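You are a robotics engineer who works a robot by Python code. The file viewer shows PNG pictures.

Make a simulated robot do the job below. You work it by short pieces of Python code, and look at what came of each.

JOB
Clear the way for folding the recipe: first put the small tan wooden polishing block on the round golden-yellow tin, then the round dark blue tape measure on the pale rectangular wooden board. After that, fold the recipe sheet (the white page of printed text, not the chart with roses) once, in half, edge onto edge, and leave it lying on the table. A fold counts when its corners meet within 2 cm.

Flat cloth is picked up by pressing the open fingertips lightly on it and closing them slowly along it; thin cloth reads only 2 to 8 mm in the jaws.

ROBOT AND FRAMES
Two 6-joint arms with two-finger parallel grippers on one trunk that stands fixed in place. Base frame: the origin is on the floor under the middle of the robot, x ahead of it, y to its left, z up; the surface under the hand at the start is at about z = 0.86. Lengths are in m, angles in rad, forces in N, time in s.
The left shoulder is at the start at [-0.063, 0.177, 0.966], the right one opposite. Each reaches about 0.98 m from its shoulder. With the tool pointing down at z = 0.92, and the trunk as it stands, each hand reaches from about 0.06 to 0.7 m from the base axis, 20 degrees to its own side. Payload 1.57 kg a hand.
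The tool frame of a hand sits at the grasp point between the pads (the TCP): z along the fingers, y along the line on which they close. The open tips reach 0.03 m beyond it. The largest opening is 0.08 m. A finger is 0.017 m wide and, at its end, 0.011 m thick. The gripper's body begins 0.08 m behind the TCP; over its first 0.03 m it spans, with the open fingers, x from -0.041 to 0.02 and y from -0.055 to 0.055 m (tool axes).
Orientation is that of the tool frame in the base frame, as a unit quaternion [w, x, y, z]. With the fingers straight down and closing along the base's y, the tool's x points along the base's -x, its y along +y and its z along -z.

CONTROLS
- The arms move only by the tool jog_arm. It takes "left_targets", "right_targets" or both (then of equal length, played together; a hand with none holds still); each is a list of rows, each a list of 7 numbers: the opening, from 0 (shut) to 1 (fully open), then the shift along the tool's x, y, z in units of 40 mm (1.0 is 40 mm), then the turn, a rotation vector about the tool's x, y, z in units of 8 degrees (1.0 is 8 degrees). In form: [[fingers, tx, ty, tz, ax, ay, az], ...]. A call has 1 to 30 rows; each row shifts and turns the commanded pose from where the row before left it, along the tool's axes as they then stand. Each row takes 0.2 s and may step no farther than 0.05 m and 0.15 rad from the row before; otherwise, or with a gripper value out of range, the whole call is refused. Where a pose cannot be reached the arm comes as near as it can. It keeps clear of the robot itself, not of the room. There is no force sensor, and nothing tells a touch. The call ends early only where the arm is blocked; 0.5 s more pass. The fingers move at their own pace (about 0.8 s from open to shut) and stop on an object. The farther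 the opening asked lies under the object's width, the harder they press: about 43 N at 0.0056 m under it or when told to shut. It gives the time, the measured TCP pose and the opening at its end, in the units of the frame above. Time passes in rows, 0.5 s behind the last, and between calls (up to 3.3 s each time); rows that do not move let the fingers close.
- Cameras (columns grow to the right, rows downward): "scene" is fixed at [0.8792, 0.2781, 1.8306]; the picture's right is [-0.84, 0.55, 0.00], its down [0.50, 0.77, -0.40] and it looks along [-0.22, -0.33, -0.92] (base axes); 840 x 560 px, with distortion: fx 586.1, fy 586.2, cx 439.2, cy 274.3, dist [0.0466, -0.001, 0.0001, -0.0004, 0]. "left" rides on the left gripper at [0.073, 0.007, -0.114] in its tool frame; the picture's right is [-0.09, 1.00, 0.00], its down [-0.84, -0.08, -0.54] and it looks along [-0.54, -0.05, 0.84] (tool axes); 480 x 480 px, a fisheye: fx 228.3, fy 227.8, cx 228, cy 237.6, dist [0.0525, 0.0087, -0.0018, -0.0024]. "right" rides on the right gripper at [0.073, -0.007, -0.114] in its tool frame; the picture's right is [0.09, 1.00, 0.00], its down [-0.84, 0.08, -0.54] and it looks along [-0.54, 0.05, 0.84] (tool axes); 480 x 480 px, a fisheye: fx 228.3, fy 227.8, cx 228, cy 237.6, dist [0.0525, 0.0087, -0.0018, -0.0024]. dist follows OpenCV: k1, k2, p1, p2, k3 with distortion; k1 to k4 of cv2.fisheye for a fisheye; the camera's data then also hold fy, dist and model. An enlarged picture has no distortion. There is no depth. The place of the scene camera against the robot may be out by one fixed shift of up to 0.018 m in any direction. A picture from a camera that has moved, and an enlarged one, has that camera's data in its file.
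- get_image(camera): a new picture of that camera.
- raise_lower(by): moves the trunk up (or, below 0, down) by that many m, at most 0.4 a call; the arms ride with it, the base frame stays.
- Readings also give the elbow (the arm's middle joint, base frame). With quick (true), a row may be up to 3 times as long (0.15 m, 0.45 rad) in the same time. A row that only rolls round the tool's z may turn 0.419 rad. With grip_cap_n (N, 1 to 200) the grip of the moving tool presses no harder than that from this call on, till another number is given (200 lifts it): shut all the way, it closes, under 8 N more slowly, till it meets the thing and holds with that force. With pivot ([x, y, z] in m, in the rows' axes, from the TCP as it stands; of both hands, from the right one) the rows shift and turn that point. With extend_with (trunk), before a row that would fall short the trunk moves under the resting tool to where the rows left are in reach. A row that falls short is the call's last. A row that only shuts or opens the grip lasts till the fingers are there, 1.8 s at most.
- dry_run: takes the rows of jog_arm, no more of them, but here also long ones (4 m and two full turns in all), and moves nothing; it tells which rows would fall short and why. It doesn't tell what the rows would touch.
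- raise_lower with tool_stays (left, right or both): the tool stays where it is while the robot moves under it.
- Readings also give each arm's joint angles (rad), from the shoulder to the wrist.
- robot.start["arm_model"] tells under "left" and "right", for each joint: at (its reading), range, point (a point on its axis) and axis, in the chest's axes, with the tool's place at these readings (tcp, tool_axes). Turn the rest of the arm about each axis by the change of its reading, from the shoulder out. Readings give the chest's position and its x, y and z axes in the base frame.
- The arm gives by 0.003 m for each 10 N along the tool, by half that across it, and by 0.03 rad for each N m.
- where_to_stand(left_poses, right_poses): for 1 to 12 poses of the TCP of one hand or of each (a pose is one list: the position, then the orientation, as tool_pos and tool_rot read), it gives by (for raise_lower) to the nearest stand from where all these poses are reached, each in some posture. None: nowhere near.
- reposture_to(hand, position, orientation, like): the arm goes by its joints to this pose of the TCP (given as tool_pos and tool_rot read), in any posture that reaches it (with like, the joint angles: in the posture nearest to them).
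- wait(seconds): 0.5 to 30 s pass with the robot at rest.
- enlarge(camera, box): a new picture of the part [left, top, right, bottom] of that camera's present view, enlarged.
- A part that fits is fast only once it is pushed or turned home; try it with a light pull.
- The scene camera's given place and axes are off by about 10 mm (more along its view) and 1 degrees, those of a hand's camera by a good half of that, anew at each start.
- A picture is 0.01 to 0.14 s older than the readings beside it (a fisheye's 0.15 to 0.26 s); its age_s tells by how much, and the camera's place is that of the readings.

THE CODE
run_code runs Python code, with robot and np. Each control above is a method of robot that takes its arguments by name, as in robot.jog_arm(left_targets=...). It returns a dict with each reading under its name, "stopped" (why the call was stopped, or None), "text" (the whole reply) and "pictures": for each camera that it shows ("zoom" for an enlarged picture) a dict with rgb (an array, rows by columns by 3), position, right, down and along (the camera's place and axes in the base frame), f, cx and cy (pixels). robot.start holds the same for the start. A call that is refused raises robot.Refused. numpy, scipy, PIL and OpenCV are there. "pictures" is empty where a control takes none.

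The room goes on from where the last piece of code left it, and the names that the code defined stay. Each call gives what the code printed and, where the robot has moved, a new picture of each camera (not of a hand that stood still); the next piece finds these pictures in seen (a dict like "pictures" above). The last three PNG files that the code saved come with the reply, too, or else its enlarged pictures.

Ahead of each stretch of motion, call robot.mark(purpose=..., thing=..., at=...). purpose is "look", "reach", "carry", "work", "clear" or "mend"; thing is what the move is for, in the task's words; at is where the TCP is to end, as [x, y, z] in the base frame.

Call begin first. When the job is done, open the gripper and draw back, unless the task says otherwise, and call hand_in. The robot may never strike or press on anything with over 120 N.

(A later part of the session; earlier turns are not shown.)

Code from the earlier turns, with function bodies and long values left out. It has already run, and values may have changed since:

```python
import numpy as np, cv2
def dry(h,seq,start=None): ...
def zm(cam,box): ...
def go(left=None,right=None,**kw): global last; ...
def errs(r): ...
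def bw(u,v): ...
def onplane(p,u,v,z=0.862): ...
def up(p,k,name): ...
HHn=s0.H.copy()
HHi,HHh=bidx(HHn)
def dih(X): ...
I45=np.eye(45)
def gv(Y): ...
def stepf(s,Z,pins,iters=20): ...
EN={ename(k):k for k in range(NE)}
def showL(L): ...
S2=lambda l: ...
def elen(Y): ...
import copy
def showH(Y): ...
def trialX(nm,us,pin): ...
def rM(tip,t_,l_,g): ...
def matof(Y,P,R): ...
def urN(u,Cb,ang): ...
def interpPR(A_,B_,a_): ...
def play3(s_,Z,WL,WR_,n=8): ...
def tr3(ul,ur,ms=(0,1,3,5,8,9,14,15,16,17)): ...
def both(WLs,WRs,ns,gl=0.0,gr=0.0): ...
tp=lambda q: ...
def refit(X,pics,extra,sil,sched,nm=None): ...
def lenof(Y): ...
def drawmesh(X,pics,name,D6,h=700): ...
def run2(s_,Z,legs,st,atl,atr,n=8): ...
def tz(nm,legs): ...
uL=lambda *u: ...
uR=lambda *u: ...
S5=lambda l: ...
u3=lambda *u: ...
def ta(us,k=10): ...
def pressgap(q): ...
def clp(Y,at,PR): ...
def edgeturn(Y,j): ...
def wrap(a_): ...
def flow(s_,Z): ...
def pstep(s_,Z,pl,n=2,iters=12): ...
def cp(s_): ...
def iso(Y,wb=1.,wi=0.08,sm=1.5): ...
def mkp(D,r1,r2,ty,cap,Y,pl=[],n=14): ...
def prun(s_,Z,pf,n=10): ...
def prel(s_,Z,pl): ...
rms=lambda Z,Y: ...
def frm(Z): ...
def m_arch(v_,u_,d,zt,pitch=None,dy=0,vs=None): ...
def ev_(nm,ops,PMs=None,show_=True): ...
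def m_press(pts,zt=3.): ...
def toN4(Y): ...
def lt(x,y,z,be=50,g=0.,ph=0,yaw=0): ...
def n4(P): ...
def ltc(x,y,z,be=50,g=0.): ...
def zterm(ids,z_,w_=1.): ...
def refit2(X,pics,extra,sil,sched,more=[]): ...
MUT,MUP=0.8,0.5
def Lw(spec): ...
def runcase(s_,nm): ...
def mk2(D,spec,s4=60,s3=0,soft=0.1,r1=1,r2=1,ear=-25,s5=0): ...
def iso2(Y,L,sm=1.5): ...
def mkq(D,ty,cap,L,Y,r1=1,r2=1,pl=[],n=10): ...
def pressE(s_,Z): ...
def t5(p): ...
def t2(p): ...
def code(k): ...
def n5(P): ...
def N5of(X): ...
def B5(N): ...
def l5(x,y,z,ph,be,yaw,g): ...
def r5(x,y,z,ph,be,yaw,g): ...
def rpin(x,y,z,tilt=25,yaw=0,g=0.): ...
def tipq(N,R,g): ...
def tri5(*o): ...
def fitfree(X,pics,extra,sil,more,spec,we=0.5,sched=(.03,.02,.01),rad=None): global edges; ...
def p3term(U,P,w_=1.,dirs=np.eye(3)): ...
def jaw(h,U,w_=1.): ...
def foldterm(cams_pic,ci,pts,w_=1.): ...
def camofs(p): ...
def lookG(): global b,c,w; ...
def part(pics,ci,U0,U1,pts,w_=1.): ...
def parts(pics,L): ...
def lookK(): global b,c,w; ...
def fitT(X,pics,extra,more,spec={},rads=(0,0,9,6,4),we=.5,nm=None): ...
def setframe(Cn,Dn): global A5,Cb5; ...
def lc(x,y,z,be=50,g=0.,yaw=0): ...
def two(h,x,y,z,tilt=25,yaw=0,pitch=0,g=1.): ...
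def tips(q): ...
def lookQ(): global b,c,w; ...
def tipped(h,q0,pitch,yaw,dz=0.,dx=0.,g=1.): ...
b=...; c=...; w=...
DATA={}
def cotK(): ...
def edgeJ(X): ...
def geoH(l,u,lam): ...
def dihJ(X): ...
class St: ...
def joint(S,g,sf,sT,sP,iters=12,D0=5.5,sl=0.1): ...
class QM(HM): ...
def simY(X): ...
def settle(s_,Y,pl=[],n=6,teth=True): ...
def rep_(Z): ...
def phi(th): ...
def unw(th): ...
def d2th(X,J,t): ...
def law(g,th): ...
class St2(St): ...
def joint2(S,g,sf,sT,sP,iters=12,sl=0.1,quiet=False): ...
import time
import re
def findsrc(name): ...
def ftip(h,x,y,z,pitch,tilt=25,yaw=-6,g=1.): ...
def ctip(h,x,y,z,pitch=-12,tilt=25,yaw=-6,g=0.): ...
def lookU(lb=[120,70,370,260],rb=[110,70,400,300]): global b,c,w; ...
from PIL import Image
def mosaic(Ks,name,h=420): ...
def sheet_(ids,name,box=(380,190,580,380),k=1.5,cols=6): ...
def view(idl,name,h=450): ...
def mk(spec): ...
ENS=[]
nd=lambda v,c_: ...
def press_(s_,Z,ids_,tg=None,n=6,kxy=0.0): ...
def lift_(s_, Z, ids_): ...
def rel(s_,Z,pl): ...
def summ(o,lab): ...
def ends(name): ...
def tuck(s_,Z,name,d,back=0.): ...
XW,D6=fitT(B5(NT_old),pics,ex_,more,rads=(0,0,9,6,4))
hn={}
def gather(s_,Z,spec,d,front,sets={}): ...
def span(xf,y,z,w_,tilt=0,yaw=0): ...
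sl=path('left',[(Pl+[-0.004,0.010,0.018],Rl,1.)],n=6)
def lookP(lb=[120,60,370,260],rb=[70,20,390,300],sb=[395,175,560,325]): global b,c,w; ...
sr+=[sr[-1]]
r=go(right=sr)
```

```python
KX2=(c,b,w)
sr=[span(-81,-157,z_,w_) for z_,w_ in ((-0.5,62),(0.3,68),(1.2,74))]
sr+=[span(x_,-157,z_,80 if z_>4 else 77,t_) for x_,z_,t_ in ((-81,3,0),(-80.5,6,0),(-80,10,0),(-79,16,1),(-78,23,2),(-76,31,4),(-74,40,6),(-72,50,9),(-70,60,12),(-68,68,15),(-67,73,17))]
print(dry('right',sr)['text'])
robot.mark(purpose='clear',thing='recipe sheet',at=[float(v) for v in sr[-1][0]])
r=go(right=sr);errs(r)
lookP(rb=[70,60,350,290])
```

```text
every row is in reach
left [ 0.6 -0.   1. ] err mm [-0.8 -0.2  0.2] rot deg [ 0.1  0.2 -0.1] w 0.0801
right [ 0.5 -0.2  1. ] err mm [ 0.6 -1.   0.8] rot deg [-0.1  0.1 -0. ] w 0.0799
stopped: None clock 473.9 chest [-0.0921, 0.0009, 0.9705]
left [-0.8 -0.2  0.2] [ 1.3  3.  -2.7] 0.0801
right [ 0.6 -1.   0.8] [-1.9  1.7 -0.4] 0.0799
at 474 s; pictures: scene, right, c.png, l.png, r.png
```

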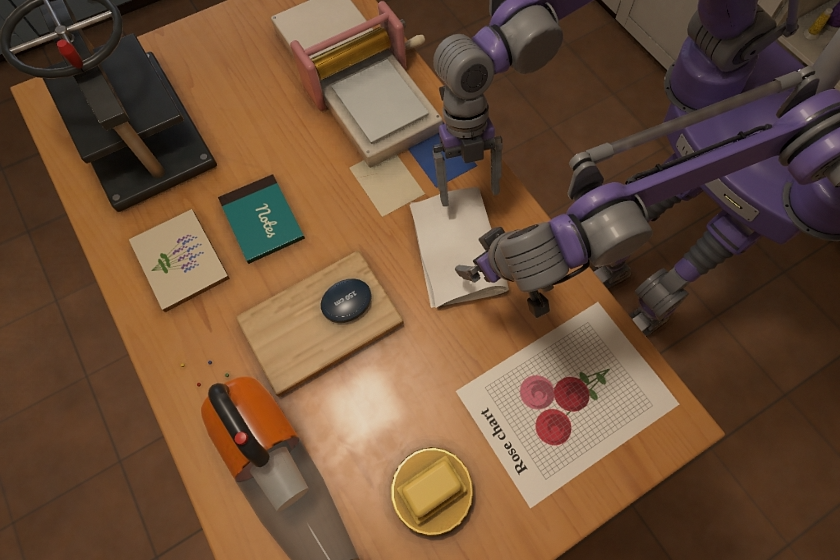

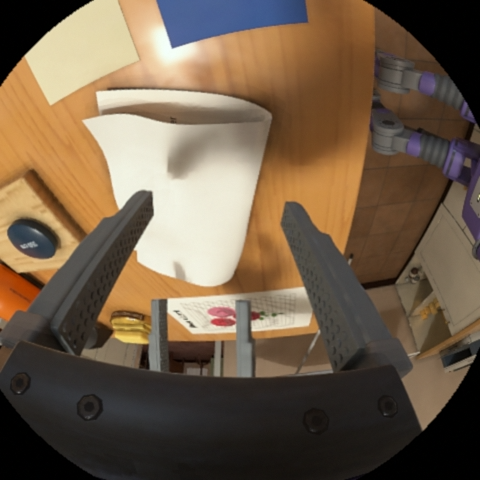

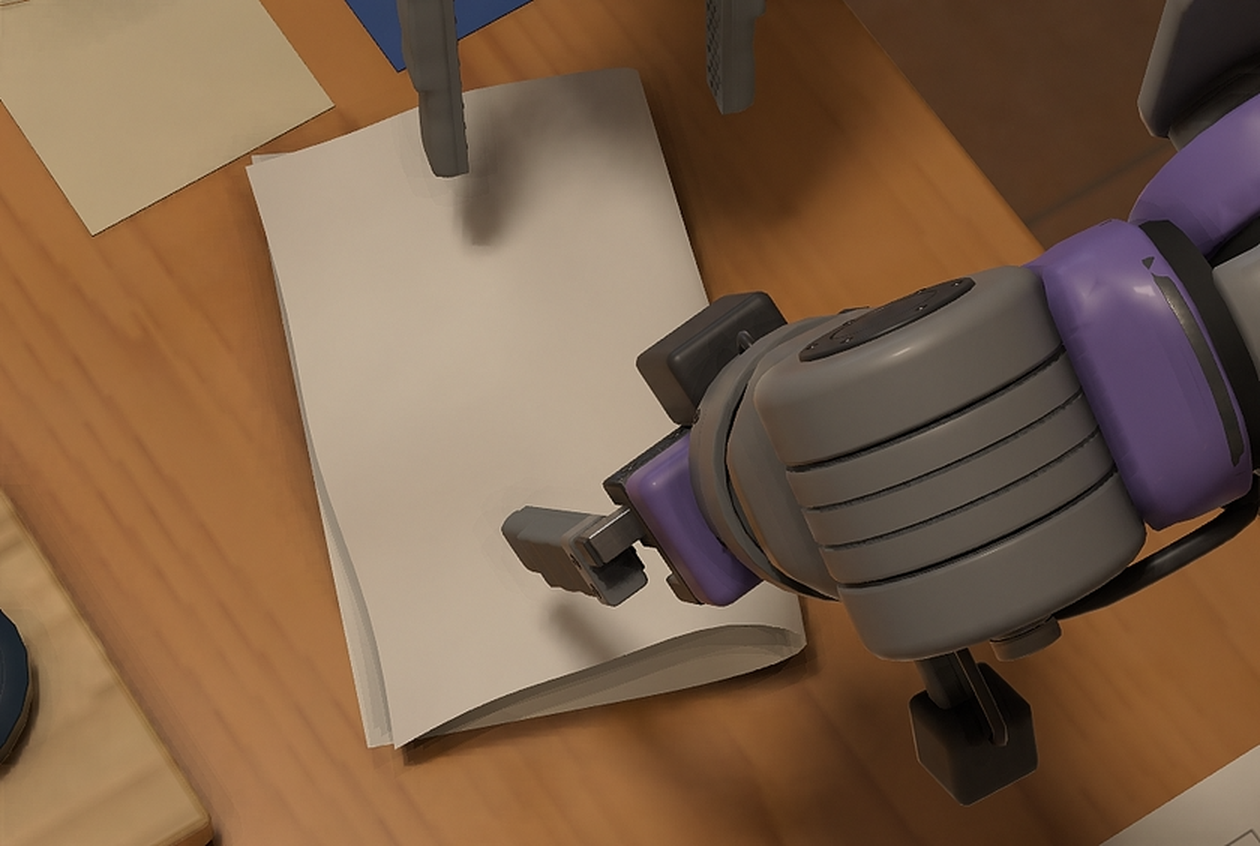

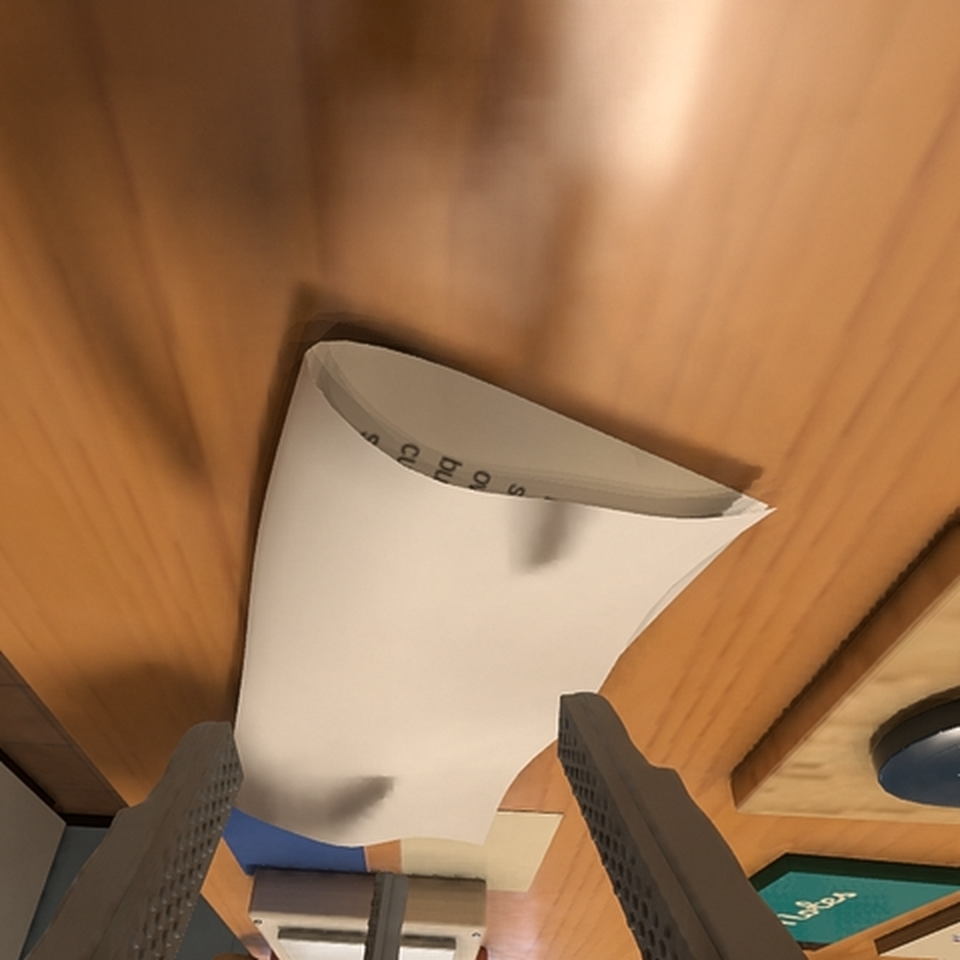

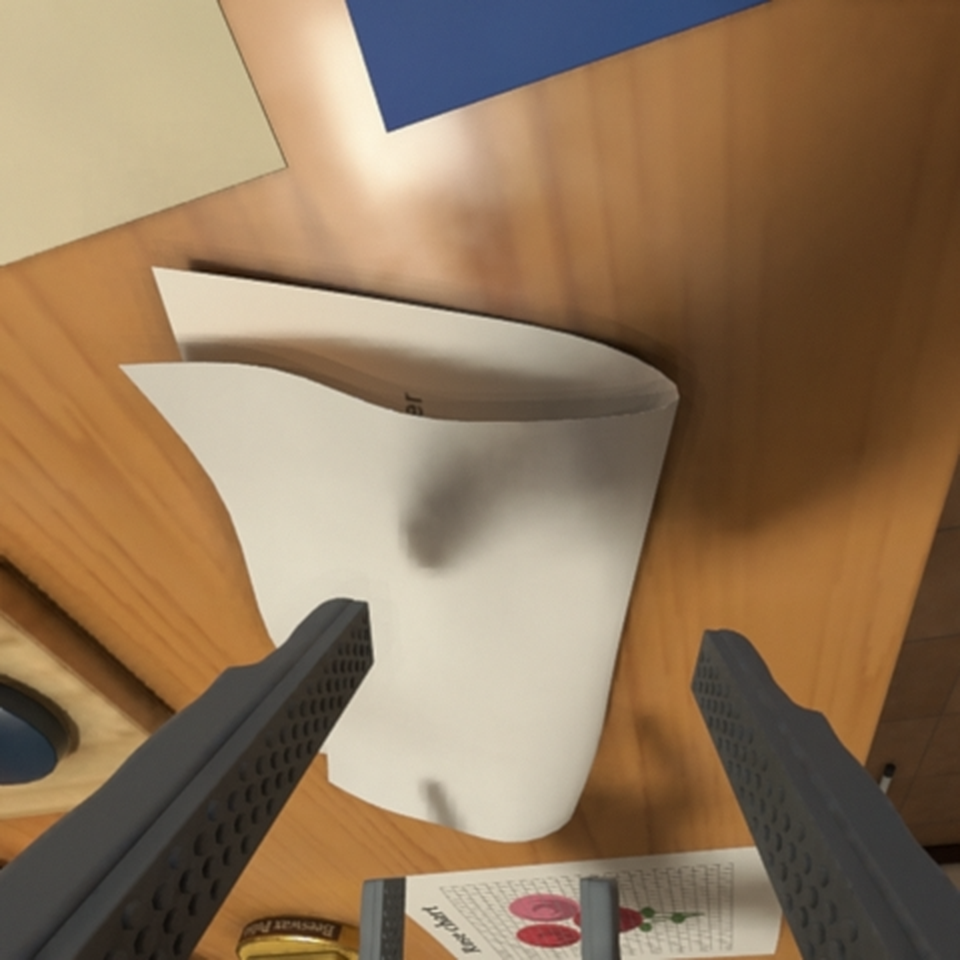

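```python
KY1=(c,b,w)
def gaps(A,B,C,D):
    e=(C-D)[:2];e/=np.linalg.norm(e);R=np.array([[e[1],-e[0],0],[e[0],e[1],0],[0,0,1]]);g1=R@(B-C);g2=R@(A-D)
    print('B-C',g1.round(1),'%.1f'%np.linalg.norm(g1),'| A-D',g2.round(1),'%.1f'%np.linalg.norm(g2))
A_=tri5((c,*t5((246,167))),(b,*t2((119,366))),(w,*t2((484,844))));B_=tri5((c,*t5((395,749))),(w,*t2((777,508))),(b,*t2((329,780))));D_=tri5((c,*t5((252,155))),(b,*t2((152,267))));C_=tri5((c,*t5((368,748))),(b,*t2((321,753))))
print('A',A_,'\nB',B_,'\nC',C_,'\nD',D_,n5(onplane(c,*t5((368,748)),0.860)))
gaps(A_[0],B_[0],n5(onplane(c,*t5((368,748)),0.860)),D_[0])
```

```text
A (array([  -3.3, -193.1,   33.2]), array([1.4, 1.6, 1.8])) 
B (array([-2.5,  5.1, 15. ]), array([0.3, 1.5, 1.3])) 
C (array([ 4.6, -1.5,  3.7]), array([0.1, 0.1])) 
D (array([  -8.4, -208.4,   16.4]), array([0.3, 0.3])) [ 4.3 -3.3 -1. ]
B-C [-7.3  8.  16. ] 19.3 | A-D [ 4.1 15.6 16.9] 23.3
at 474 s; pictures: none, as the robot has not moved
```

```python
def boxat(p,px,half):
    return px
def fullpx(cam,P):
    """pixel of base point P (m) in the camera's full picture"""
    return None
zs={}
zs['sR']=zm('scene',[415,185,455,225]);zs['sL']=zm('scene',[420,285,460,325])
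zs['rR']=zm('right',[70,75,130,135]);zs['lL']=zm('left',[300,115,360,175]);zs['rL']=zm('right',[115,230,175,290]);zs['lR']=zm('left',[215,220,275,280])
def tile(ps,name,h=600):
    ims=[np.array(Image.fromarray(p['rgb']).resize((int(p['rgb'].shape[1]*h/p['rgb'].shape[0]),h),Image.LANCZOS)) for p in ps];Image.fromarray(np.hstack(ims)).save(name);print([p['rgb'].shape for p in ps],[i.shape for i in ims])
tile([zs['sR'],zs['rR'],zs['lR']],'m1.png');tile([zs['sL'],zs['lL'],zs['rL']],'m2.png')
```

```text
[(564, 840, 3), (480, 480, 3), (480, 480, 3)] [(600, 893, 3), (600, 600, 3), (600, 600, 3)]
[(564, 840, 3), (480, 480, 3), (480, 480, 3)] [(600, 893, 3), (600, 600, 3), (600, 600, 3)]
at 474 s; pictures: none, as the robot has not moved
```

View /workdir/runs/start0/m1.png

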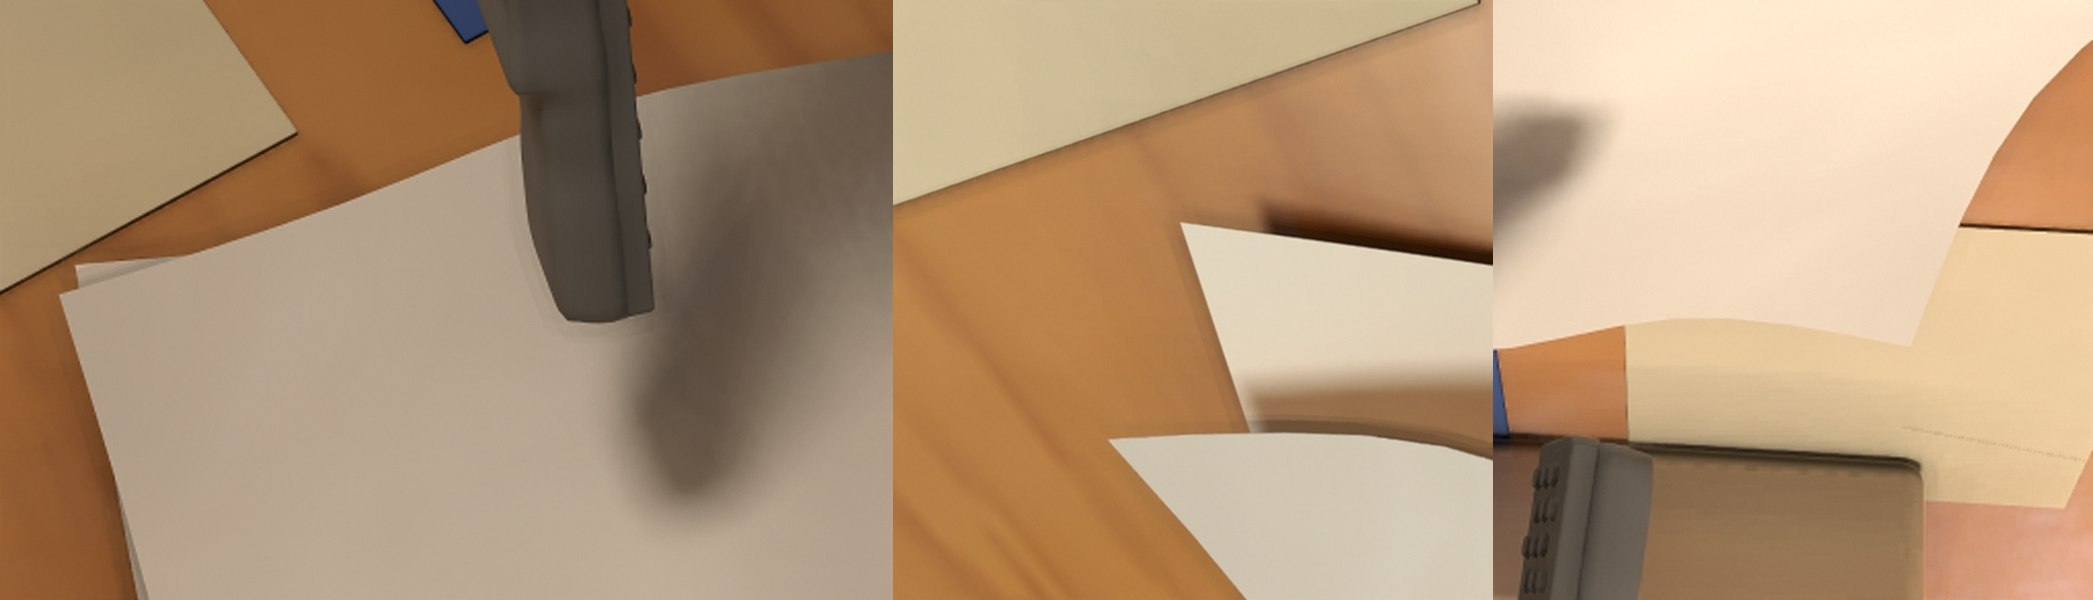

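View /workdir/runs/start0/m2.png

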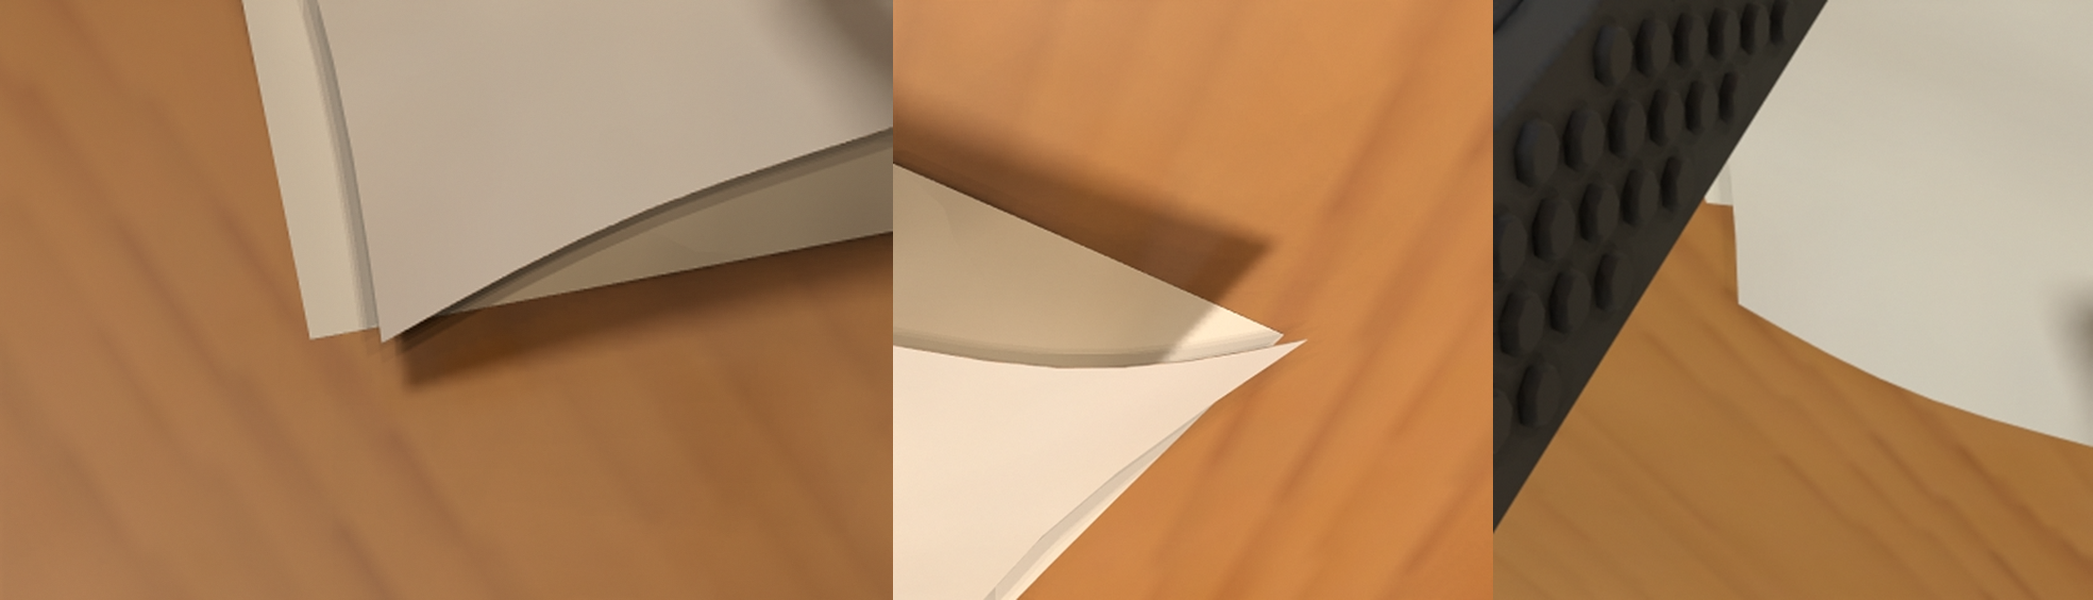

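```python
print(t5((150,300)),t2((200,400)))
ks_=564/600
S_=lambda u,v:(u*ks_,v*ks_);H1=lambda u,v:((u-893)*.8,v*.8);H2=lambda u,v:((u-1493)*.8,v*.8)
obsA=[(zs['sR'],*S_(59,294)),(zs['rR'],*H1(1108,439)),(zs['lR'],*H2(1912,347))];obsD=[(zs['sR'],*S_(75,266)),(zs['rR'],*H1(1181,222))]
obsB=[(zs['sL'],*S_(383,343)),(zs['lL'],*H1(1308,339)),(zs['rL'],*H2(1739,304))];obsC=[(zs['sL'],*S_(310,339)),(zs['lL'],*H1(1284,335)),(zs['rL'],*H2(1706,203))]
for nm,o in (('A3',obsA),('A2',obsA[:2]),('A lr',obsA[1:]),('D',obsD),('B3',obsB),('B2',obsB[:2]),('B lr',obsB[1:]),('C3',obsC),('C2',obsC[:2]),('C lr',obsC[1:])): print(nm,tri5(*o))
gaps(tri5(*obsA[:2])[0],tri5(*obsB)[0],tri5(*obsC)[0],tri5(*obsD)[0])
gaps(tri5(*obsA[:2])[0],tri5(*obsB[:2])[0],tri5(*obsC[:2])[0],tri5(*obsD)[0])
# the yellow card's corner lies on the table: check of the scene/right pair
print('card',tri5((zs['sR'],*S_(297,133)),(zs['rR'],*H1(1479,3))),tri5((c,*t5((333,106))),(b,*t2((286,166)))),tri5((c,*t5((399,72))),(b,*t2((387,132)))))
```

```text
[ 99.8 199.8] [ 99.8 199.8]
A3 (array([  -3.4, -193.3,   33.6]), array([1. , 1.4, 1.5]))
A2 (array([  -3.5, -193.3,   35.8]), array([0.3, 0.3]))
A lr (array([  -2.9, -192.8,   33. ]), array([1.3, 1.3]))
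D (array([  -8.2, -208.3,   15.8]), array([0.3, 0.3]))
B3 (array([-2.6,  5.7, 15.6]), array([0.4, 1.5, 1.2]))
B2 (array([-2.4,  4.6, 12.9]), array([0.2, 0.2]))
B lr (array([-2.8,  5.9, 15.6]), array([1.3, 1.3]))
C3 (array([ 4.3, -1.5,  2.8]), array([0.5, 1.5, 1.2]))
C2 (array([ 4.5, -2.7,  0.1]), array([0.2, 0.2]))
C lr (array([ 4.1, -1.3,  2.8]), array([1.3, 1.3]))
B-C [-7.3  6.8 12.8] 16.2 | A-D [ 3.7 15.3 20. ] 25.4
B-C [-7.4  6.9 12.9] 16.4 | A-D [ 3.7 15.3 20. ] 25.4
card (array([ -40.8, -227.1,    3.8]), array([0.4, 0.4])) (array([ -40.4, -227.4,    3.8]), array([0.3, 0.3])) (array([ -64.7, -234.7,    4.2]), array([0.8, 0.8]))
at 474 s; pictures: none, as the robot has not moved
```

```python
np.set_printoptions(precision=0,suppress=True,linewidth=220)
NW_=N5of(XW)
setframe(np.array([4.4,-2.5]),np.array([-8.2,-208.3]))
pics=list(KY1)
ex_=[(0,np.array([[297,0],[0,0.],[297,210],[0,210],[148.5,210]]),S5([(395,749),(368,748),(246,167),(252,155),(638,70)]),2),
(2,np.array([[297,0],[0,0.],[297,210],[148.5,0]]),S2([(777,508),(769,507),(484,844),(307,353)]),2),(1,np.array([[297,210],[148.5,210],[0,210],[297,0]]),S2([(119,366),(679,393),(152,267),(329,780)]),2)]
PL_=[(0,'N',S5([(262,220),(278,285),(292,355),(308,430),(330,500),(357,560),(375,630),(386,700)]),1.5),(0,'F',S5([(272,270),(322,520),(345,630),(360,705)]),1.5),
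(0,'Lu',S5([(440,722),(500,696),(570,675),(640,649),(700,628),(750,624),(790,631)]),2),(0,'Ll',S5([(480,728),(560,715),(650,699),(730,680),(780,661)]),1.5),
(0,'Ru',S5([(290,153),(350,132),(410,110),(480,88),(540,79),(600,70)]),1.5),(0,'V',S5([(655,125),(680,215),(705,300)]),1),
(2,'Lu',S2([(325,398),(360,438),(410,469),(470,490),(550,500),(630,513),(700,518),(745,514)]),2),(2,'Ll',S2([(325,341),(370,345),(430,363),(520,398),(620,441),(710,480)]),2),
(2,'N',S2([(735,540),(690,581),(655,613),(620,657),(545,746),(515,782),(497,812)]),1),(2,'F',S2([(700,578),(660,617)]),.7),(2,'Ru',S2([(250,815),(300,834),(360,845),(420,839),(455,840)]),.7),(2,'V',S2([(290,405),(262,510),(246,620),(238,710)]),.7),
(1,'Ru',S2([(170,362),(230,363),(290,373),(350,398),(410,415),(480,421),(570,420),(640,414)]),2),(1,'Rl',S2([(220,276),(320,290),(420,305),(520,323),(600,345),(650,368)]),2),
(1,'N',S2([(150,403),(190,456),(225,508),(245,565),(265,630)]),1),(1,'F',S2([(167,310),(180,350)]),1),(1,'V',S2([(665,455),(640,555),(615,670),(590,785)]),.7),(1,'Lu',S2([(360,798),(410,816),(470,834),(520,841),(555,833)]),.6)]
more=parts(pics,PL_)
Ng=np.mean([Z for s_,Z in ENS],0)-[0,0,1.6];Ng=Ng-[Ng[0,0],Ng[0,1],0];Ng=0.5*(Ng+NW_)
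XY1,D6=fitT(B5(Ng),pics,ex_,more,rads=(0,0,9,6,4))
DATA['Y1']=dict(pics=pics,ex=ex_,PL=PL_,X=XY1.copy())
print(N5of(XY1).reshape(9,15));showH(XY1);print(gv(XY1),D6)
np.set_printoptions(precision=1,suppress=True,linewidth=220);showL(elen(XY1))
```

```text
frame [705. -31.] -21.07902747756748
[1, 2] 59.6 [ 2.  2.  2.  0.  1.  5.  0.  2.  2.  0.  1.  1.  1.  2.  0.  1.  1.  2.  0.  1.  0.  1.  0. 20.  0.  4.  8.]
[[   0.    0.    2.    0.  -52.    4.    1. -103.   14.    1. -155.   10.   -0. -207.   14.]
 [ -35.    2.    5.  -34.  -49.   17.  -35. -102.   17.  -36. -154.   13.  -33. -205.   -1.]
 [ -71.    5.   12.  -70.  -49.    9.  -69. -101.    3.  -70. -153.   -1.  -69. -206.   -1.]
 [-107.    2.    8. -106.  -50.   17. -106. -100.    5. -106. -153.    1. -105. -206.    5.]
 [-139.    3.   25. -142.  -51.   28. -137. -102.   24. -137. -154.   20. -132. -205.   31.]
 [-110.   -2.   47. -110.  -52.   49. -106. -104.   45. -101. -151.   22. -100. -200.   43.]
 [ -74.    1.   38.  -77.  -49.   31.  -69. -100.   43.  -65. -149.   27.  -64. -197.   48.]
 [ -39.    2.   30.  -44.  -47.   17.  -33.  -95.   37.  -29. -146.   38.  -31. -198.   33.]
 [  -7.    7.   14.   -9.  -44.   10.   -0.  -93.   17.   -1. -144.   14.    4. -192.   33.]]
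0 lat  lon [-2. -3.  7.] dia [ 18. -19.   0. -35.]
1 lat [ -9. -17. -26.   1.] lon [  3.   3. -12.] dia [-29. -11.  -1.  27.]
2 lat [ 7. 34. 25.  2.] lon [-16.   9.   4.] dia [ 21. -12.  -0.   8.]
3 lat [15. 14. 29. 22.] lon [-15.  -3.   8.] dia [-13.  19.  -0.  15.]
4 lat [127. 115. 114. 133.] lon [  9.  -1. -39.] dia [  4.  -2.  40. -22.]
5 lat [46. 64.  6. 14.] lon [ -8.  41. -42.] dia [ 19. -31. -14.  -2.]
6 lat [-16.  20.  19.  -7.] lon [-33.  42. -24.] dia [ 13. -16. -33.  51.]
7 lat [ 5.  1. 48. 16.] lon [-30.   9.   2.] dia [-21.  25.  11. -50.]
8 lat  lon  dia 
(array([-7.,  6., 12.]), array([ 4., 16., 19.])) [[ 0.  0.  0.  0.  0. -0.]
 [-1.  0. -1. -1. -1. -1.]
 [ 1.  0.  0.  0.  0.  2.]]
diag dir {np.int64(-1)}
0 lat [-0.6 -0.5 -0.2  0. ] | lon [-1.2 -0.3 -0.5 -0.4 -1.3] | dia [-0.   0.2  0.1 -0.5]
1 lat [-0.2  0.3  0.   0.3] | lon [-1.1 -0.6 -0.3 -0.6 -1. ] | dia [ 0.8 -0.2 -0.1 -0.6]
2 lat [ 0.8 -0.1 -0.1  0.5] | lon [-0.6 -0.  -0.3 -1.  -1.2] | dia [-1.2 -0.1  0.1 -0.2]
3 lat [ 0.7 -0.7  0.5  0.9] | lon [-1.1  0.6 -0.8 -0.8  0.1] | dia [-1.7  1.1  0.3 -0.9]
4 lat [ 1.2 -1.1 -0.4  0.3] | lon [ 0.   1.3  0.3 -1.5 -2.9] | dia [-2.6 -2.5 -0.7 -1. ]
5 lat [-2.8 -0.3  0.1  0.9] | lon [-0.8  0.1  0.3 -0.1 -1. ] | dia [ 0.5 -1.  -0.4 -0.5]
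6 lat [-1.1 -0.1 -0.2 -0.2] | lon [-0.7 -0.6  0.2  0.2 -0.9] | dia [ 0.1 -0.3 -0.5 -1.5]
7 lat [-0.9  0.3 -1.  -0.6] | lon [-1.  -1.4  1.1 -0.4 -1.3] | dia [ 1.1 -2.  -0.9  0.2]
8 lat [-1.9 -1.7 -1.3 -1.3] | lon  | dia
at 474 s; pictures: none, as the robot has not moved
```

```python
np.set_printoptions(precision=0,suppress=True,linewidth=220)
t0=time.time();tY=np.array([-7,7,13,4,15,20.]);YY=simY(XY1)
def ghost(s_,Y,rounds=6):
    """hinge sets that make the model rest near the measured shape"""
    s_=copy.copy(s_);s_.th0=s_.th0.copy();Z=Y.copy();wt=np.full((45,3),0.15);bd=[i for i in range(45) if i%5 in(0,4) or i>=40 or i//5==4 or i<5];wt[bd]=1;wt[[0,4,40,44]]=4
    for it in range(rounds):
        s_.teth=(Y,wt*0.004);Z=stepf(s_,Z,[],iters=25);f=(wt*0.004*(Y-Z)).ravel();s_.teth=None
        th,J12=dih(Z);Jh=np.zeros((len(HHn),135));np.put_along_axis(Jh,HHi.reshape(-1,12),J12,1);l,u,Je=edgeJ(Z)
        kk_=s_.kh*np.maximum(s_.mom(th)[2],0.2);A=np.hstack([(Jh.T*kk_)*0.2,Je.T*5.]);lam=(2e-3)**2
        x=A.T@np.linalg.solve(A@A.T+lam*np.eye(135),f);s_.th0+=0.8*0.2*x[:len(HHn)]
    return s_,settle(s_,Z,teth=False,n=5)
E2=[]
for s_,Z in ENS:
    for d,d2 in ((3,0),(5,2)):
        s2=copy.copy(s_);s2.L=s2.L.copy()
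        for k in ('lon(4,3)','lon(5,3)'): s2.L[EN[k]]-=d/2
        for k in ('lon(2,3)','lon(3,3)'): s2.L[EN[k]]-=d2/2
        s3,Z3=ghost(s2,YY);e=np.abs(np.r_[gv(Z3)]-tY).max();print(d,np.r_[gv(Z3)],round(e),np.degrees(np.abs(s3.th0-s_.th0).max()).round())
        if e<9: E2.append((s3,Z3))
print(len(E2),time.time()-t0)
```

```text
3 [-3. 10.  2. 10. 10.  3.] 17 66.0
5 [-12.   7.  10.   5.  13.  22.] 5 79.0
3 [-7. 12. 15.  8. 18.  8.] 12 88.0
5 [-7. 10.  2. 12. 19.  8.] 12 71.0
3 [-0.  7.  2. 12. 14. 18.] 11 84.0
5 [-14.   7.   2.   4.  13.  23.] 11 74.0
3 [-3.  8. 14. 10. 12.  7.] 13 95.0
5 [-15.   7.   2.   3.  11.  21.] 11 71.0
3 [-7. 11.  2. 11. 14.  4.] 16 89.0
5 [-13.   7.   2.   5.  11.  20.] 11 82.0
3 [ -6.   9.   2.   7.  10. -10.] 30 91.0
5 [-15.   7.   2.   3.  12.  18.] 11 87.0
3 [-5.  7.  2.  6. 12.  5.] 15 80.0
5 [-15.   7.   2.   2.  12.  18.] 11 69.0
3 [-12.   7.  11.   1.  11.  19.] 5 54.0
5 [-5. 10.  8.  5. 13. -2.] 22 48.0
3 [-7.  9.  2.  8. 11. -0.] 20 94.0
5 [-13.   8.   2.   3.  11.  18.] 11 85.0
3 [-1.  9. 15. 12. 11.  1.] 19 74.0
5 [-12.   7.   7.   5.  13.  22.] 6 56.0
3 [-5. 11.  2. 11. 14.  4.] 16 86.0
5 [-14.  12.   2.   3.  15.   0.] 20 75.0
3 [-9.  9.  2.  4. 10. -7.] 27 67.0
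5 [-4.  6.  2.  2.  8. 22.] 11 54.0
3 [-8. 11. 11. 10. 14.  0.] 20 111.0
5 [-10.  13.   2.   5.  14.   3.] 17 101.0
3 4.109567165374756
at 474 s; pictures: none, as the robot has not moved
```

```python
t0=time.time();E2=[]
for s_,Z in ENS:
    best=None
    for d in (2,3.5,5,6.5):
        s2,Z2=gather(s_,Z,{'lon(4,3)':.5,'lon(5,3)':.5},d,[nd(6,3)]);g_=np.r_[gv(Z2)];e=np.linalg.norm((g_-tY)*[.7,1,1,.7,1,1])
        if best is None or e<best[0]: best=(e,d,s2,Z2,g_)
    print(round(best[0]),best[1],best[4]);
    if best[0]<17: E2.append(best[2:4])
def inc(o,lab):
    d=np.array(o)-np.array([np.r_[gv(Z)] for s_,Z in E2]);p=d+tY;p[:,2]=np.maximum(p[:,2],0);p[:,5]=np.maximum(p[:,5],0);print('%-26s d'%lab,np.median(d,0).round(0),end=' ');summ(p,'->')
print(len(E2),time.time()-t0)
```

```text
17 2 [-6.  2. 11.  3.  7. 33.]
15 6.5 [-8.  4.  2.  3. 10. 13.]
25 2 [14.  3.  2. 29. 13. 23.]
14 3.5 [ 5.  6.  9. 18. 13. 16.]
17 2 [ 2.  2.  2.  9.  7. 14.]
14 5 [-4.  1.  3.  6.  8. 19.]
15 3.5 [ 4.  4. 10. 15.  9. 13.]
17 5 [-2.  0.  2.  3.  5. 19.]
15 6.5 [-11.   6.   2.   7.  11.  28.]
19 5 [-6.  2. -1.  6.  4. 20.]
16 2 [-8.  1.  1.  7.  6. 20.]
16 2 [-10.  -1.  13.  -5.   2.  22.]
19 6.5 [ 4.  6. -1. 15.  9. 19.]
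8 15.312229871749878
at 474 s; pictures: none, as the robot has not moved
```

```python
t0=time.time()
def nudge(s_,Z,uv,dv,k=.02):
    W=bw(*uv);P0=W@Z;hold_=[(I45[i],Z[i],[.02,.02,0]) for i in (0,4)]
    for a in np.linspace(0,1,6)[1:]: Z=stepf(s_,Z,[(W,P0+a*np.array(dv),[k,k,k if dv[2] else 0])]+hold_)
    return rel(s_,Z,[(W,Z)])
for d in (2,4):
    inc([np.r_[gv(tuck(s_,Z,'lon(4,4)',d)[1])] for s_,Z in E2],'lon(4,4) %d'%d)
    inc([np.r_[gv(gather(s_,Z,{'lon(4,4)':.5,'lon(5,4)':.5},d,[nd(6,4)])[1])] for s_,Z in E2],'c4 4-6 %d'%d)
    inc([np.r_[gv(gather(s_,Z,{'lon(4,3)':.5,'lon(5,3)':.5},d,[nd(6,3)])[1])] for s_,Z in E2],'c3 4-6 %d'%d)
    inc([np.r_[gv(gather(s_,Z,{'lon(4,3)':.25,'lon(5,3)':.25,'lon(4,4)':.5,'lon(5,4)':.5},d,[nd(6,3),nd(6,4)])[1])] for s_,Z in E2],'c3.7 4-6 %d'%d)
for uv,dv in (((290,0),(0,-12,0)),((290,0),(0,-25,0)),((290,0),(10,-15,0)),((290,0),(15,0,0)),((290,205),(-15,0,0)),((290,205),(-10,-15,0)),((290,205),(0,-10,-18))):
    inc([np.r_[gv(nudge(s_,Z,uv,dv))] for s_,Z in E2],'%s %s'%(uv,dv))
print(time.time()-t0)
```

```text
lon(4,4) 2                 d [ 2. -1. -0. -1. -1. -0.] -> [-5.  6. 13.  3. 14. 20.] 3D [24. 32. 23. 23. 55. 24. 23. 26.] pass 0 plan 7
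c4 4-6 2                   d [ 1. -0. -0.  0. -1.  1.] -> [-6.  7. 13.  4. 14. 21.] 3D [24. 20. 27. 27. 37. 23. 26. 26.] pass 0 plan 8
c3 4-6 2                   d [-2.  1.  1. -5. -1. -7.] -> [-9.  8. 14. -1. 14. 13.] 3D [20. 31. 18. 20. 18. 21. 20. 22.] pass 4 plan 7
c3.7 4-6 2                 d [ 0. -0.  0. -2. -1. -0.] -> [-7.  7. 13.  2. 14. 20.] 3D [28. 27. 26. 23. 27. 21. 24. 24.] pass 0 plan 8
lon(4,4) 4                 d [ 3. -2. -1. -3. -2.  2.] -> [-4.  5. 12.  1. 13. 22.] 3D [23. 27. 27. 22. 27. 24. 20. 27.] pass 0 plan 7
c4 4-6 4                   d [ 3. -1. -1.  0. -2.  2.] -> [-4.  6. 12.  4. 13. 22.] 3D [22. 20. 34. 28. 42. 24. 24. 28.] pass 0 plan 8
c3 4-6 4                   d [ -1.   1.   1.  -7.  -1. -12.] -> [-8.  8. 14. -3. 14.  8.] 3D [16. 36. 17. 22. 17. 23. 19. 21.] pass 4 plan 8
c3.7 4-6 4                 d [ 3. -1.  0. -4. -2. -3.] -> [-4.  6. 13.  0. 13. 17.] 3D [23. 24. 18. 22. 31. 18. 23. 22.] pass 2 plan 8
(290, 0) (0, -12, 0)       d [-0.  0.  0. -0. -0. -0.] -> [-7.  7. 13.  4. 15. 20.] 3D [25. 37. 23. 25. 29. 25. 25. 25.] pass 0 plan 8
(290, 0) (0, -25, 0)       d [-0.  0.  0. -0. -0. -0.] -> [-7.  7. 13.  4. 15. 20.] 3D [25. 37. 21. 25. 26. 25. 25. 25.] pass 0 plan 8
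(290, 0) (10, -15, 0)      d [ 0. -0. -0. -0. -0.  0.] -> [-7.  7. 13.  4. 15. 20.] 3D [25. 37. 21. 25. 30. 25. 25. 25.] pass 0 plan 8
(290, 0) (15, 0, 0)        d [ 0.  0. -0.  0. -0. -0.] -> [-7.  7. 13.  4. 15. 20.] 3D [25. 29. 24. 25. 27. 25. 25. 25.] pass 0 plan 7
(290, 205) (-15, 0, 0)     d [-1.  1.  0. -0.  1. -1.] -> [-8.  8. 13.  4. 16. 19.] 3D [25. 35. 25. 25. 25. 25. 23. 25.] pass 0 plan 8
(290, 205) (-10, -15, 0)   d [-0.  0.  0. -0.  0. -0.] -> [-7.  7. 13.  4. 15. 20.] 3D [25. 35. 22. 25. 25. 25. 24. 25.] pass 0 plan 8
(290, 205) (0, -10, -18)   d [-0.  0.  0. -0.  0. -1.] -> [-7.  7. 13.  4. 15. 19.] 3D [25. 30. 22. 25. 26. 25. 24. 25.] pass 0 plan 8
27.936277627944946
at 474 s; pictures: none, as the robot has not moved
```

```python
t0=time.time()
def shorten(s_,Z,spec,d):
    s_=copy.copy(s_);s_.L=s_.L.copy();L0=s_.L.copy()
    for a in (.33,.66,1):
        for k,f_ in spec.items(): s_.L[EN[k]]=L0[EN[k]]-a*d*f_
        Z=stepf(s_,Z,[],iters=25)
    return s_,settle(s_,Z,teth=False,n=3)
G0=np.array([np.r_[gv(Z)] for s_,Z in E2]);SEN={}
names=[k for k in EN if k.startswith('lon') and int(k[4])>=1]+[k for k in EN if k.startswith('lat') and int(k[4]) in (0,4,8)]
for k in names:
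    d=np.array([np.r_[gv(shorten(s_,Z,{k:1},4)[1])] for s_,Z in E2])-G0;SEN[k]=d;m=np.median(d,0);p=tY+m
    print('%-9s'%k,m.round(0),'iqr',np.subtract(*np.percentile(d,[75,25],axis=0)).round(0),' -> %.0f %.0f'%(np.linalg.norm(p[:3]),np.linalg.norm(p[3:])))
print(time.time()-t0)
```

```text
lon(1,0)  [  6.   1. -19.   1.  -1.  -8.] iqr [1. 1. 6. 1. 1. 2.]  -> 10 19
lon(1,1)  [  2.   2.  -8.   1.  -0. -10.] iqr [ 1.  1. 16.  1.  1.  3.]  -> 12 19
lon(1,2)  [  4.   3.  -4.   3.   1. -10.] iqr [ 8.  2.  6. 10.  3. 11.]  -> 14 20
lon(1,3)  [10.  4. -3. 16.  3. -4.] iqr [10.  3.  4. 12.  2. 10.]  -> 15 31
lon(1,4)  [ 5.  3. -1. 12.  4. -0.] iqr [4. 1. 3. 4. 1. 5.]  -> 16 32
lon(2,0)  [10.  0. -8.  7. -2. -9.] iqr [10.  4.  6.  8.  4.  9.]  -> 9 21
lon(2,1)  [ 8.  1.  1. 10.  1. -5.] iqr [8. 2. 1. 8. 2. 9.]  -> 16 26
lon(2,2)  [10.  3. -1. 16.  3.  0.] iqr [12.  3.  1. 12.  1. 12.]  -> 16 34
lon(2,3)  [ 0.  2. -1.  4.  2. -2.] iqr [1. 1. 5. 1. 1. 7.]  -> 17 26
lon(2,4)  [-1.  3. -0.  4.  3.  1.] iqr [1. 1. 0. 1. 1. 1.]  -> 18 29
lon(3,0)  [ 2.  0. -2.  2. -0.  1.] iqr [3. 0. 3. 2. 1. 2.]  -> 14 26
lon(3,1)  [ 3.  2.  0.  4.  1. -3.] iqr [4. 1. 0. 2. 1. 3.]  -> 16 25
lon(3,2)  [ 1.  1.  0.  2.  1. -2.] iqr [2. 1. 0. 2. 2. 4.]  -> 17 25
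lon(3,3)  [ 1.  2. -1.  3.  2.  1.] iqr [1. 0. 2. 1. 1. 6.]  -> 16 28
lon(3,4)  [-1.  2. -0.  3.  3. -0.] iqr [1. 1. 0. 1. 1. 1.]  -> 18 27
lon(4,0)  [-2.  2. -0.  2.  3.  0.] iqr [3. 2. 0. 2. 1. 1.]  -> 18 28
lon(4,1)  [-1.  0.  1. -0.  2.  3.] iqr [5. 2. 4. 2. 0. 3.]  -> 18 28
lon(4,2)  [-5.  3. -0. -1.  4.  2.] iqr [6. 5. 9. 6. 2. 4.]  -> 20 29
lon(4,3)  [-3. -0.  0. -6. -1. -2.] iqr [5. 1. 1. 2. 1. 7.]  -> 18 23
lon(4,4)  [ 2. -0. -1.  2. -1. -2.] iqr [3. 1. 1. 3. 1. 7.]  -> 15 24
lon(5,0)  [-3.  2. -0.  1.  2. -2.] iqr [4. 2. 1. 1. 2. 4.]  -> 19 25
lon(5,1)  [ 4. -1.  9. -0.  1.  1.] iqr [ 7.  3.  8.  2.  1. 22.]  -> 23 27
lon(5,2)  [ 0.  0. -1.  2.  6.  7.] iqr [ 9.  4.  6.  8.  3. 17.]  -> 16 35
lon(5,3)  [ -0.   2.   3.  -6.  -1. -12.] iqr [ 6.  1.  6.  7.  2. 12.]  -> 20 17
lon(5,4)  [ 2. -0. -0. -2. -1.  0.] iqr [ 4.  1.  3.  7.  2. 11.]  -> 15 24
lon(6,0)  [-2.  2. -0.  0.  1. -6.] iqr [3. 2. 1. 1. 1. 3.]  -> 18 22
lon(6,1)  [  6.  -1.  15.  -1.   1. -13.] iqr [ 8.  4.  8.  4.  2. 12.]  -> 28 17
lon(6,2)  [-1. -1. -5. -3.  1. 13.] iqr [ 6.  6.  8.  5.  4. 14.]  -> 13 37
lon(6,3)  [ 0.  1.  0. -5.  1. -2.] iqr [2. 2. 5. 4. 2. 6.]  -> 17 24
lon(6,4)  [-0.  0. -0. -3.  0.  2.] iqr [1. 1. 2. 3. 2. 6.]  -> 16 26
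lon(7,0)  [-3.  1. -1.  0.  0. -4.] iqr [2. 1. 7. 1. 1. 4.]  -> 17 22
lon(7,1)  [ 4. -1.  5.  1.  1. -4.] iqr [11.  2.  8.  3.  1.  3.]  -> 19 23
lon(7,2)  [-1.  0. -0. -0.  1.  6.] iqr [ 1.  0.  1.  3.  3. 11.]  -> 17 31
lon(7,3)  [-0.  1.  1. -4.  0.  2.] iqr [1. 1. 2. 5. 2. 3.]  -> 18 27
lon(7,4)  [-0.  0.  0. -4.  0. -0.] iqr [0. 0. 0. 0. 0. 1.]  -> 17 25
lat(0,0)  [-0.  4. -0. -0.  0. -0.] iqr [0. 0. 0. 0. 0. 0.]  -> 19 25
lat(0,1)  [  3.   6. -25.   1.  -1. -10.] iqr [2. 1. 7. 2. 1. 2.]  -> 18 18
lat(0,2)  [  2.   4.  -5.   0.  -1. -16.] iqr [ 8.  2. 25.  7.  1. 12.]  -> 15 15
lat(0,3)  [-1.  2. -3.  0. -3. -7.] iqr [ 2.  0. 11.  3.  1. 13.]  -> 15 18
lat(4,0)  [ 2.  1. -3.  2.  1. -2.] iqr [3. 1. 4. 2. 1. 4.]  -> 14 25
lat(4,1)  [ 2.  2. -3.  2.  1. -5.] iqr [1. 1. 1. 2. 1. 7.]  -> 15 23
lat(4,2)  [ 2.  2. -0.  2.  1. -4.] iqr [ 3.  2.  2.  4.  2. 11.]  -> 16 23
lat(4,3)  [ 2.  1.  0.  1.  1. -4.] iqr [6. 3. 1. 8. 2. 7.]  -> 16 23
lat(8,0)  [ 2. -1. -5. -0.  1. -7.] iqr [2. 1. 7. 1. 2. 4.]  -> 11 21
lat(8,1)  [  3.  -0.   0.   1.   3. -10.] iqr [5. 1. 2. 2. 1. 4.]  -> 15 21
lat(8,2)  [ 0. -0. -0.  0.  4.  0.] iqr [2. 1. 3. 4. 2. 8.]  -> 16 28
lat(8,3)  [-0.  0.  0. -0.  4. -0.] iqr [0. 0. 0. 0. 0. 1.]  -> 17 28
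28.867933988571167
at 474 s; pictures: none, as the robot has not moved
```

```python
np.set_printoptions(precision=0,suppress=True,linewidth=220)
out=[]
for k,v in list(globals().items()):
    if isinstance(v,np.ndarray) and v.shape==(45,3) and not k.startswith('_'):
        try:
            g_=np.r_[gv(v)]
            if np.abs(g_).max()<80: out.append('%s %s'%(k,g_))
        except Exception: pass
print(' ; '.join(out))
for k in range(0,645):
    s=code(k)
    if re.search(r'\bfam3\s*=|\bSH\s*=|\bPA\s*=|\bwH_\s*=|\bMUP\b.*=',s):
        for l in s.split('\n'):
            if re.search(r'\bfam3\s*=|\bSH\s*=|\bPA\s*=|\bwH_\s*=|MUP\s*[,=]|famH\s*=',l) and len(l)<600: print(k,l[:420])
print(MUP,MUT,[(round(float(s_.soft),2),s_.kh[[hn['lat(4,1)'],hn['lon(4,1)'],hn['diag(4,1)']]].round(1).tolist()) for s_,Z in ENS[:6]])
```

```text
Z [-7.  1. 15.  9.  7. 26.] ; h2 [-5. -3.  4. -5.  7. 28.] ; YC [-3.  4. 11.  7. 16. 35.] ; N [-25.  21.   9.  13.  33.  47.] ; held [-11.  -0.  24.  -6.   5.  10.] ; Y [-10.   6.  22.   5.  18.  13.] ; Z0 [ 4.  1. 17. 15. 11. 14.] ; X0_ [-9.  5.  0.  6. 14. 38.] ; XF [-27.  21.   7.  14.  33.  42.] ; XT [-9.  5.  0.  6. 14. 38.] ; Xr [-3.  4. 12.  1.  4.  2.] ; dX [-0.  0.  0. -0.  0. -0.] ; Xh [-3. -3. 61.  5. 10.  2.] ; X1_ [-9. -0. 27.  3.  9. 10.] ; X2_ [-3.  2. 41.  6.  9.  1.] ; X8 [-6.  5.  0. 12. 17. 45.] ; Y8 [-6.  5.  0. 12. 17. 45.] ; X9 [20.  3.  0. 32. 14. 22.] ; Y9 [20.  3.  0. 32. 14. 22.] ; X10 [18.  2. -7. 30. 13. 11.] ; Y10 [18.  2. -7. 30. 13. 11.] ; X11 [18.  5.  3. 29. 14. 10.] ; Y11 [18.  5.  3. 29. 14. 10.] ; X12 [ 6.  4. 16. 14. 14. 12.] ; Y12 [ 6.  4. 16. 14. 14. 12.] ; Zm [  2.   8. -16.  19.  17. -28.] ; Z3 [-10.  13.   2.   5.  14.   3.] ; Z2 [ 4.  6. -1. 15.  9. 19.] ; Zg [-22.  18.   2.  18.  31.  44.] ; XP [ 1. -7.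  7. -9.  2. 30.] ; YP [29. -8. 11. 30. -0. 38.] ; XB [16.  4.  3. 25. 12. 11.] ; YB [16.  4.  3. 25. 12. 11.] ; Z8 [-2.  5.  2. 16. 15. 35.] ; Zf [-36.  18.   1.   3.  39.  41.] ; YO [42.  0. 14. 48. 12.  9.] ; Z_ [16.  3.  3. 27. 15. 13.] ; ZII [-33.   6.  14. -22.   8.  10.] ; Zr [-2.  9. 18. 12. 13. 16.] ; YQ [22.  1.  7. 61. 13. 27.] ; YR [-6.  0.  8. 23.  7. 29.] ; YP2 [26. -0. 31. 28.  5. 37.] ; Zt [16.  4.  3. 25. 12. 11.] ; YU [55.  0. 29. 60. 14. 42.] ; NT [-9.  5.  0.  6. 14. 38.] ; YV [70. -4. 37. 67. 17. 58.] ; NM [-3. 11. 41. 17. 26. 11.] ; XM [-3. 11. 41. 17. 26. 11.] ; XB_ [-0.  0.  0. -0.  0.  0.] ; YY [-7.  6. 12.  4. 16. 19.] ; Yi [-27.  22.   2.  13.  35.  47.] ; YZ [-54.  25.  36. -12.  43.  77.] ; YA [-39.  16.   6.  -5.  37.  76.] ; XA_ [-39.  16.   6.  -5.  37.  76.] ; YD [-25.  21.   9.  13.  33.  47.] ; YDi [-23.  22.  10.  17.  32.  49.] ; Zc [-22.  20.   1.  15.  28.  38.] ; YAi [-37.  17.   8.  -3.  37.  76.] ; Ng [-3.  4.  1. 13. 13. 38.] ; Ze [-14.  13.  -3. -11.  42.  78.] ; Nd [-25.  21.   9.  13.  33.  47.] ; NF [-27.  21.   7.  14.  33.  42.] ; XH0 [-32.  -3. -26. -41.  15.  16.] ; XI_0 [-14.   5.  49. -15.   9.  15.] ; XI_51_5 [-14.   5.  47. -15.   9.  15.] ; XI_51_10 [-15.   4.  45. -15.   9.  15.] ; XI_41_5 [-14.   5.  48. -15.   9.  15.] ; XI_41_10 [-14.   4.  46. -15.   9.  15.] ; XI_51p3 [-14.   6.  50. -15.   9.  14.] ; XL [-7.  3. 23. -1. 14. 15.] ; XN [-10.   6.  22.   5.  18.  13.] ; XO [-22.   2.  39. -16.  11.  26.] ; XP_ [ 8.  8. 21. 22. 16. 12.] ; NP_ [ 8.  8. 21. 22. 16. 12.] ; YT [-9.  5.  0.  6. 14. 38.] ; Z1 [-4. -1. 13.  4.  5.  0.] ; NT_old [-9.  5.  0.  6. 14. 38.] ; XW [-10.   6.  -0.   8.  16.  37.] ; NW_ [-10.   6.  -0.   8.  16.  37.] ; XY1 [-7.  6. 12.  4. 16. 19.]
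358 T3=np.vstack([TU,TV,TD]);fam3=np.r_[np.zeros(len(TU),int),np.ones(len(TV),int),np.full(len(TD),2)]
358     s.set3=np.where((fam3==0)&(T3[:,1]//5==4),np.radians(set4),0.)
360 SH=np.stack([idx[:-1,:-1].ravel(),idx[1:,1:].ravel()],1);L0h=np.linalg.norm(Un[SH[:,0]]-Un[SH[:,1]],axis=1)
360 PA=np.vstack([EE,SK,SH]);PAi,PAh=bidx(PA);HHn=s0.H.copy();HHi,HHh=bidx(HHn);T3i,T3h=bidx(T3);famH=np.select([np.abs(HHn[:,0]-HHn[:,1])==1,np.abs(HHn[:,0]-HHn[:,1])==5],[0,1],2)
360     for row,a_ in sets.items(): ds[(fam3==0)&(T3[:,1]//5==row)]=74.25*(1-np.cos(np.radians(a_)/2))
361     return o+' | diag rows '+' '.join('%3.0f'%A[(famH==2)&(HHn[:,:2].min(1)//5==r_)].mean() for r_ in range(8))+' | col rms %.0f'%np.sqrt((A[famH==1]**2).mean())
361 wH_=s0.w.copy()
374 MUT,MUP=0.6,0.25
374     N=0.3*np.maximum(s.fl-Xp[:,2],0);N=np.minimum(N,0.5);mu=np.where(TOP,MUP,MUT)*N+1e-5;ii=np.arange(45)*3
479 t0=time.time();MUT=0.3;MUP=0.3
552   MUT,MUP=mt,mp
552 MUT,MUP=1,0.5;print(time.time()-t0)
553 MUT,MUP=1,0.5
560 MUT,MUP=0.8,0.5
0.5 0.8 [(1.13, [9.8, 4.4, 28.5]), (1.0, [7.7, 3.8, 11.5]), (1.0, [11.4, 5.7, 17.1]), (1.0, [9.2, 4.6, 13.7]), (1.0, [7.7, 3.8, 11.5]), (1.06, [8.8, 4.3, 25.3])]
at 474 s; pictures: none, as the robot has not moved
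```

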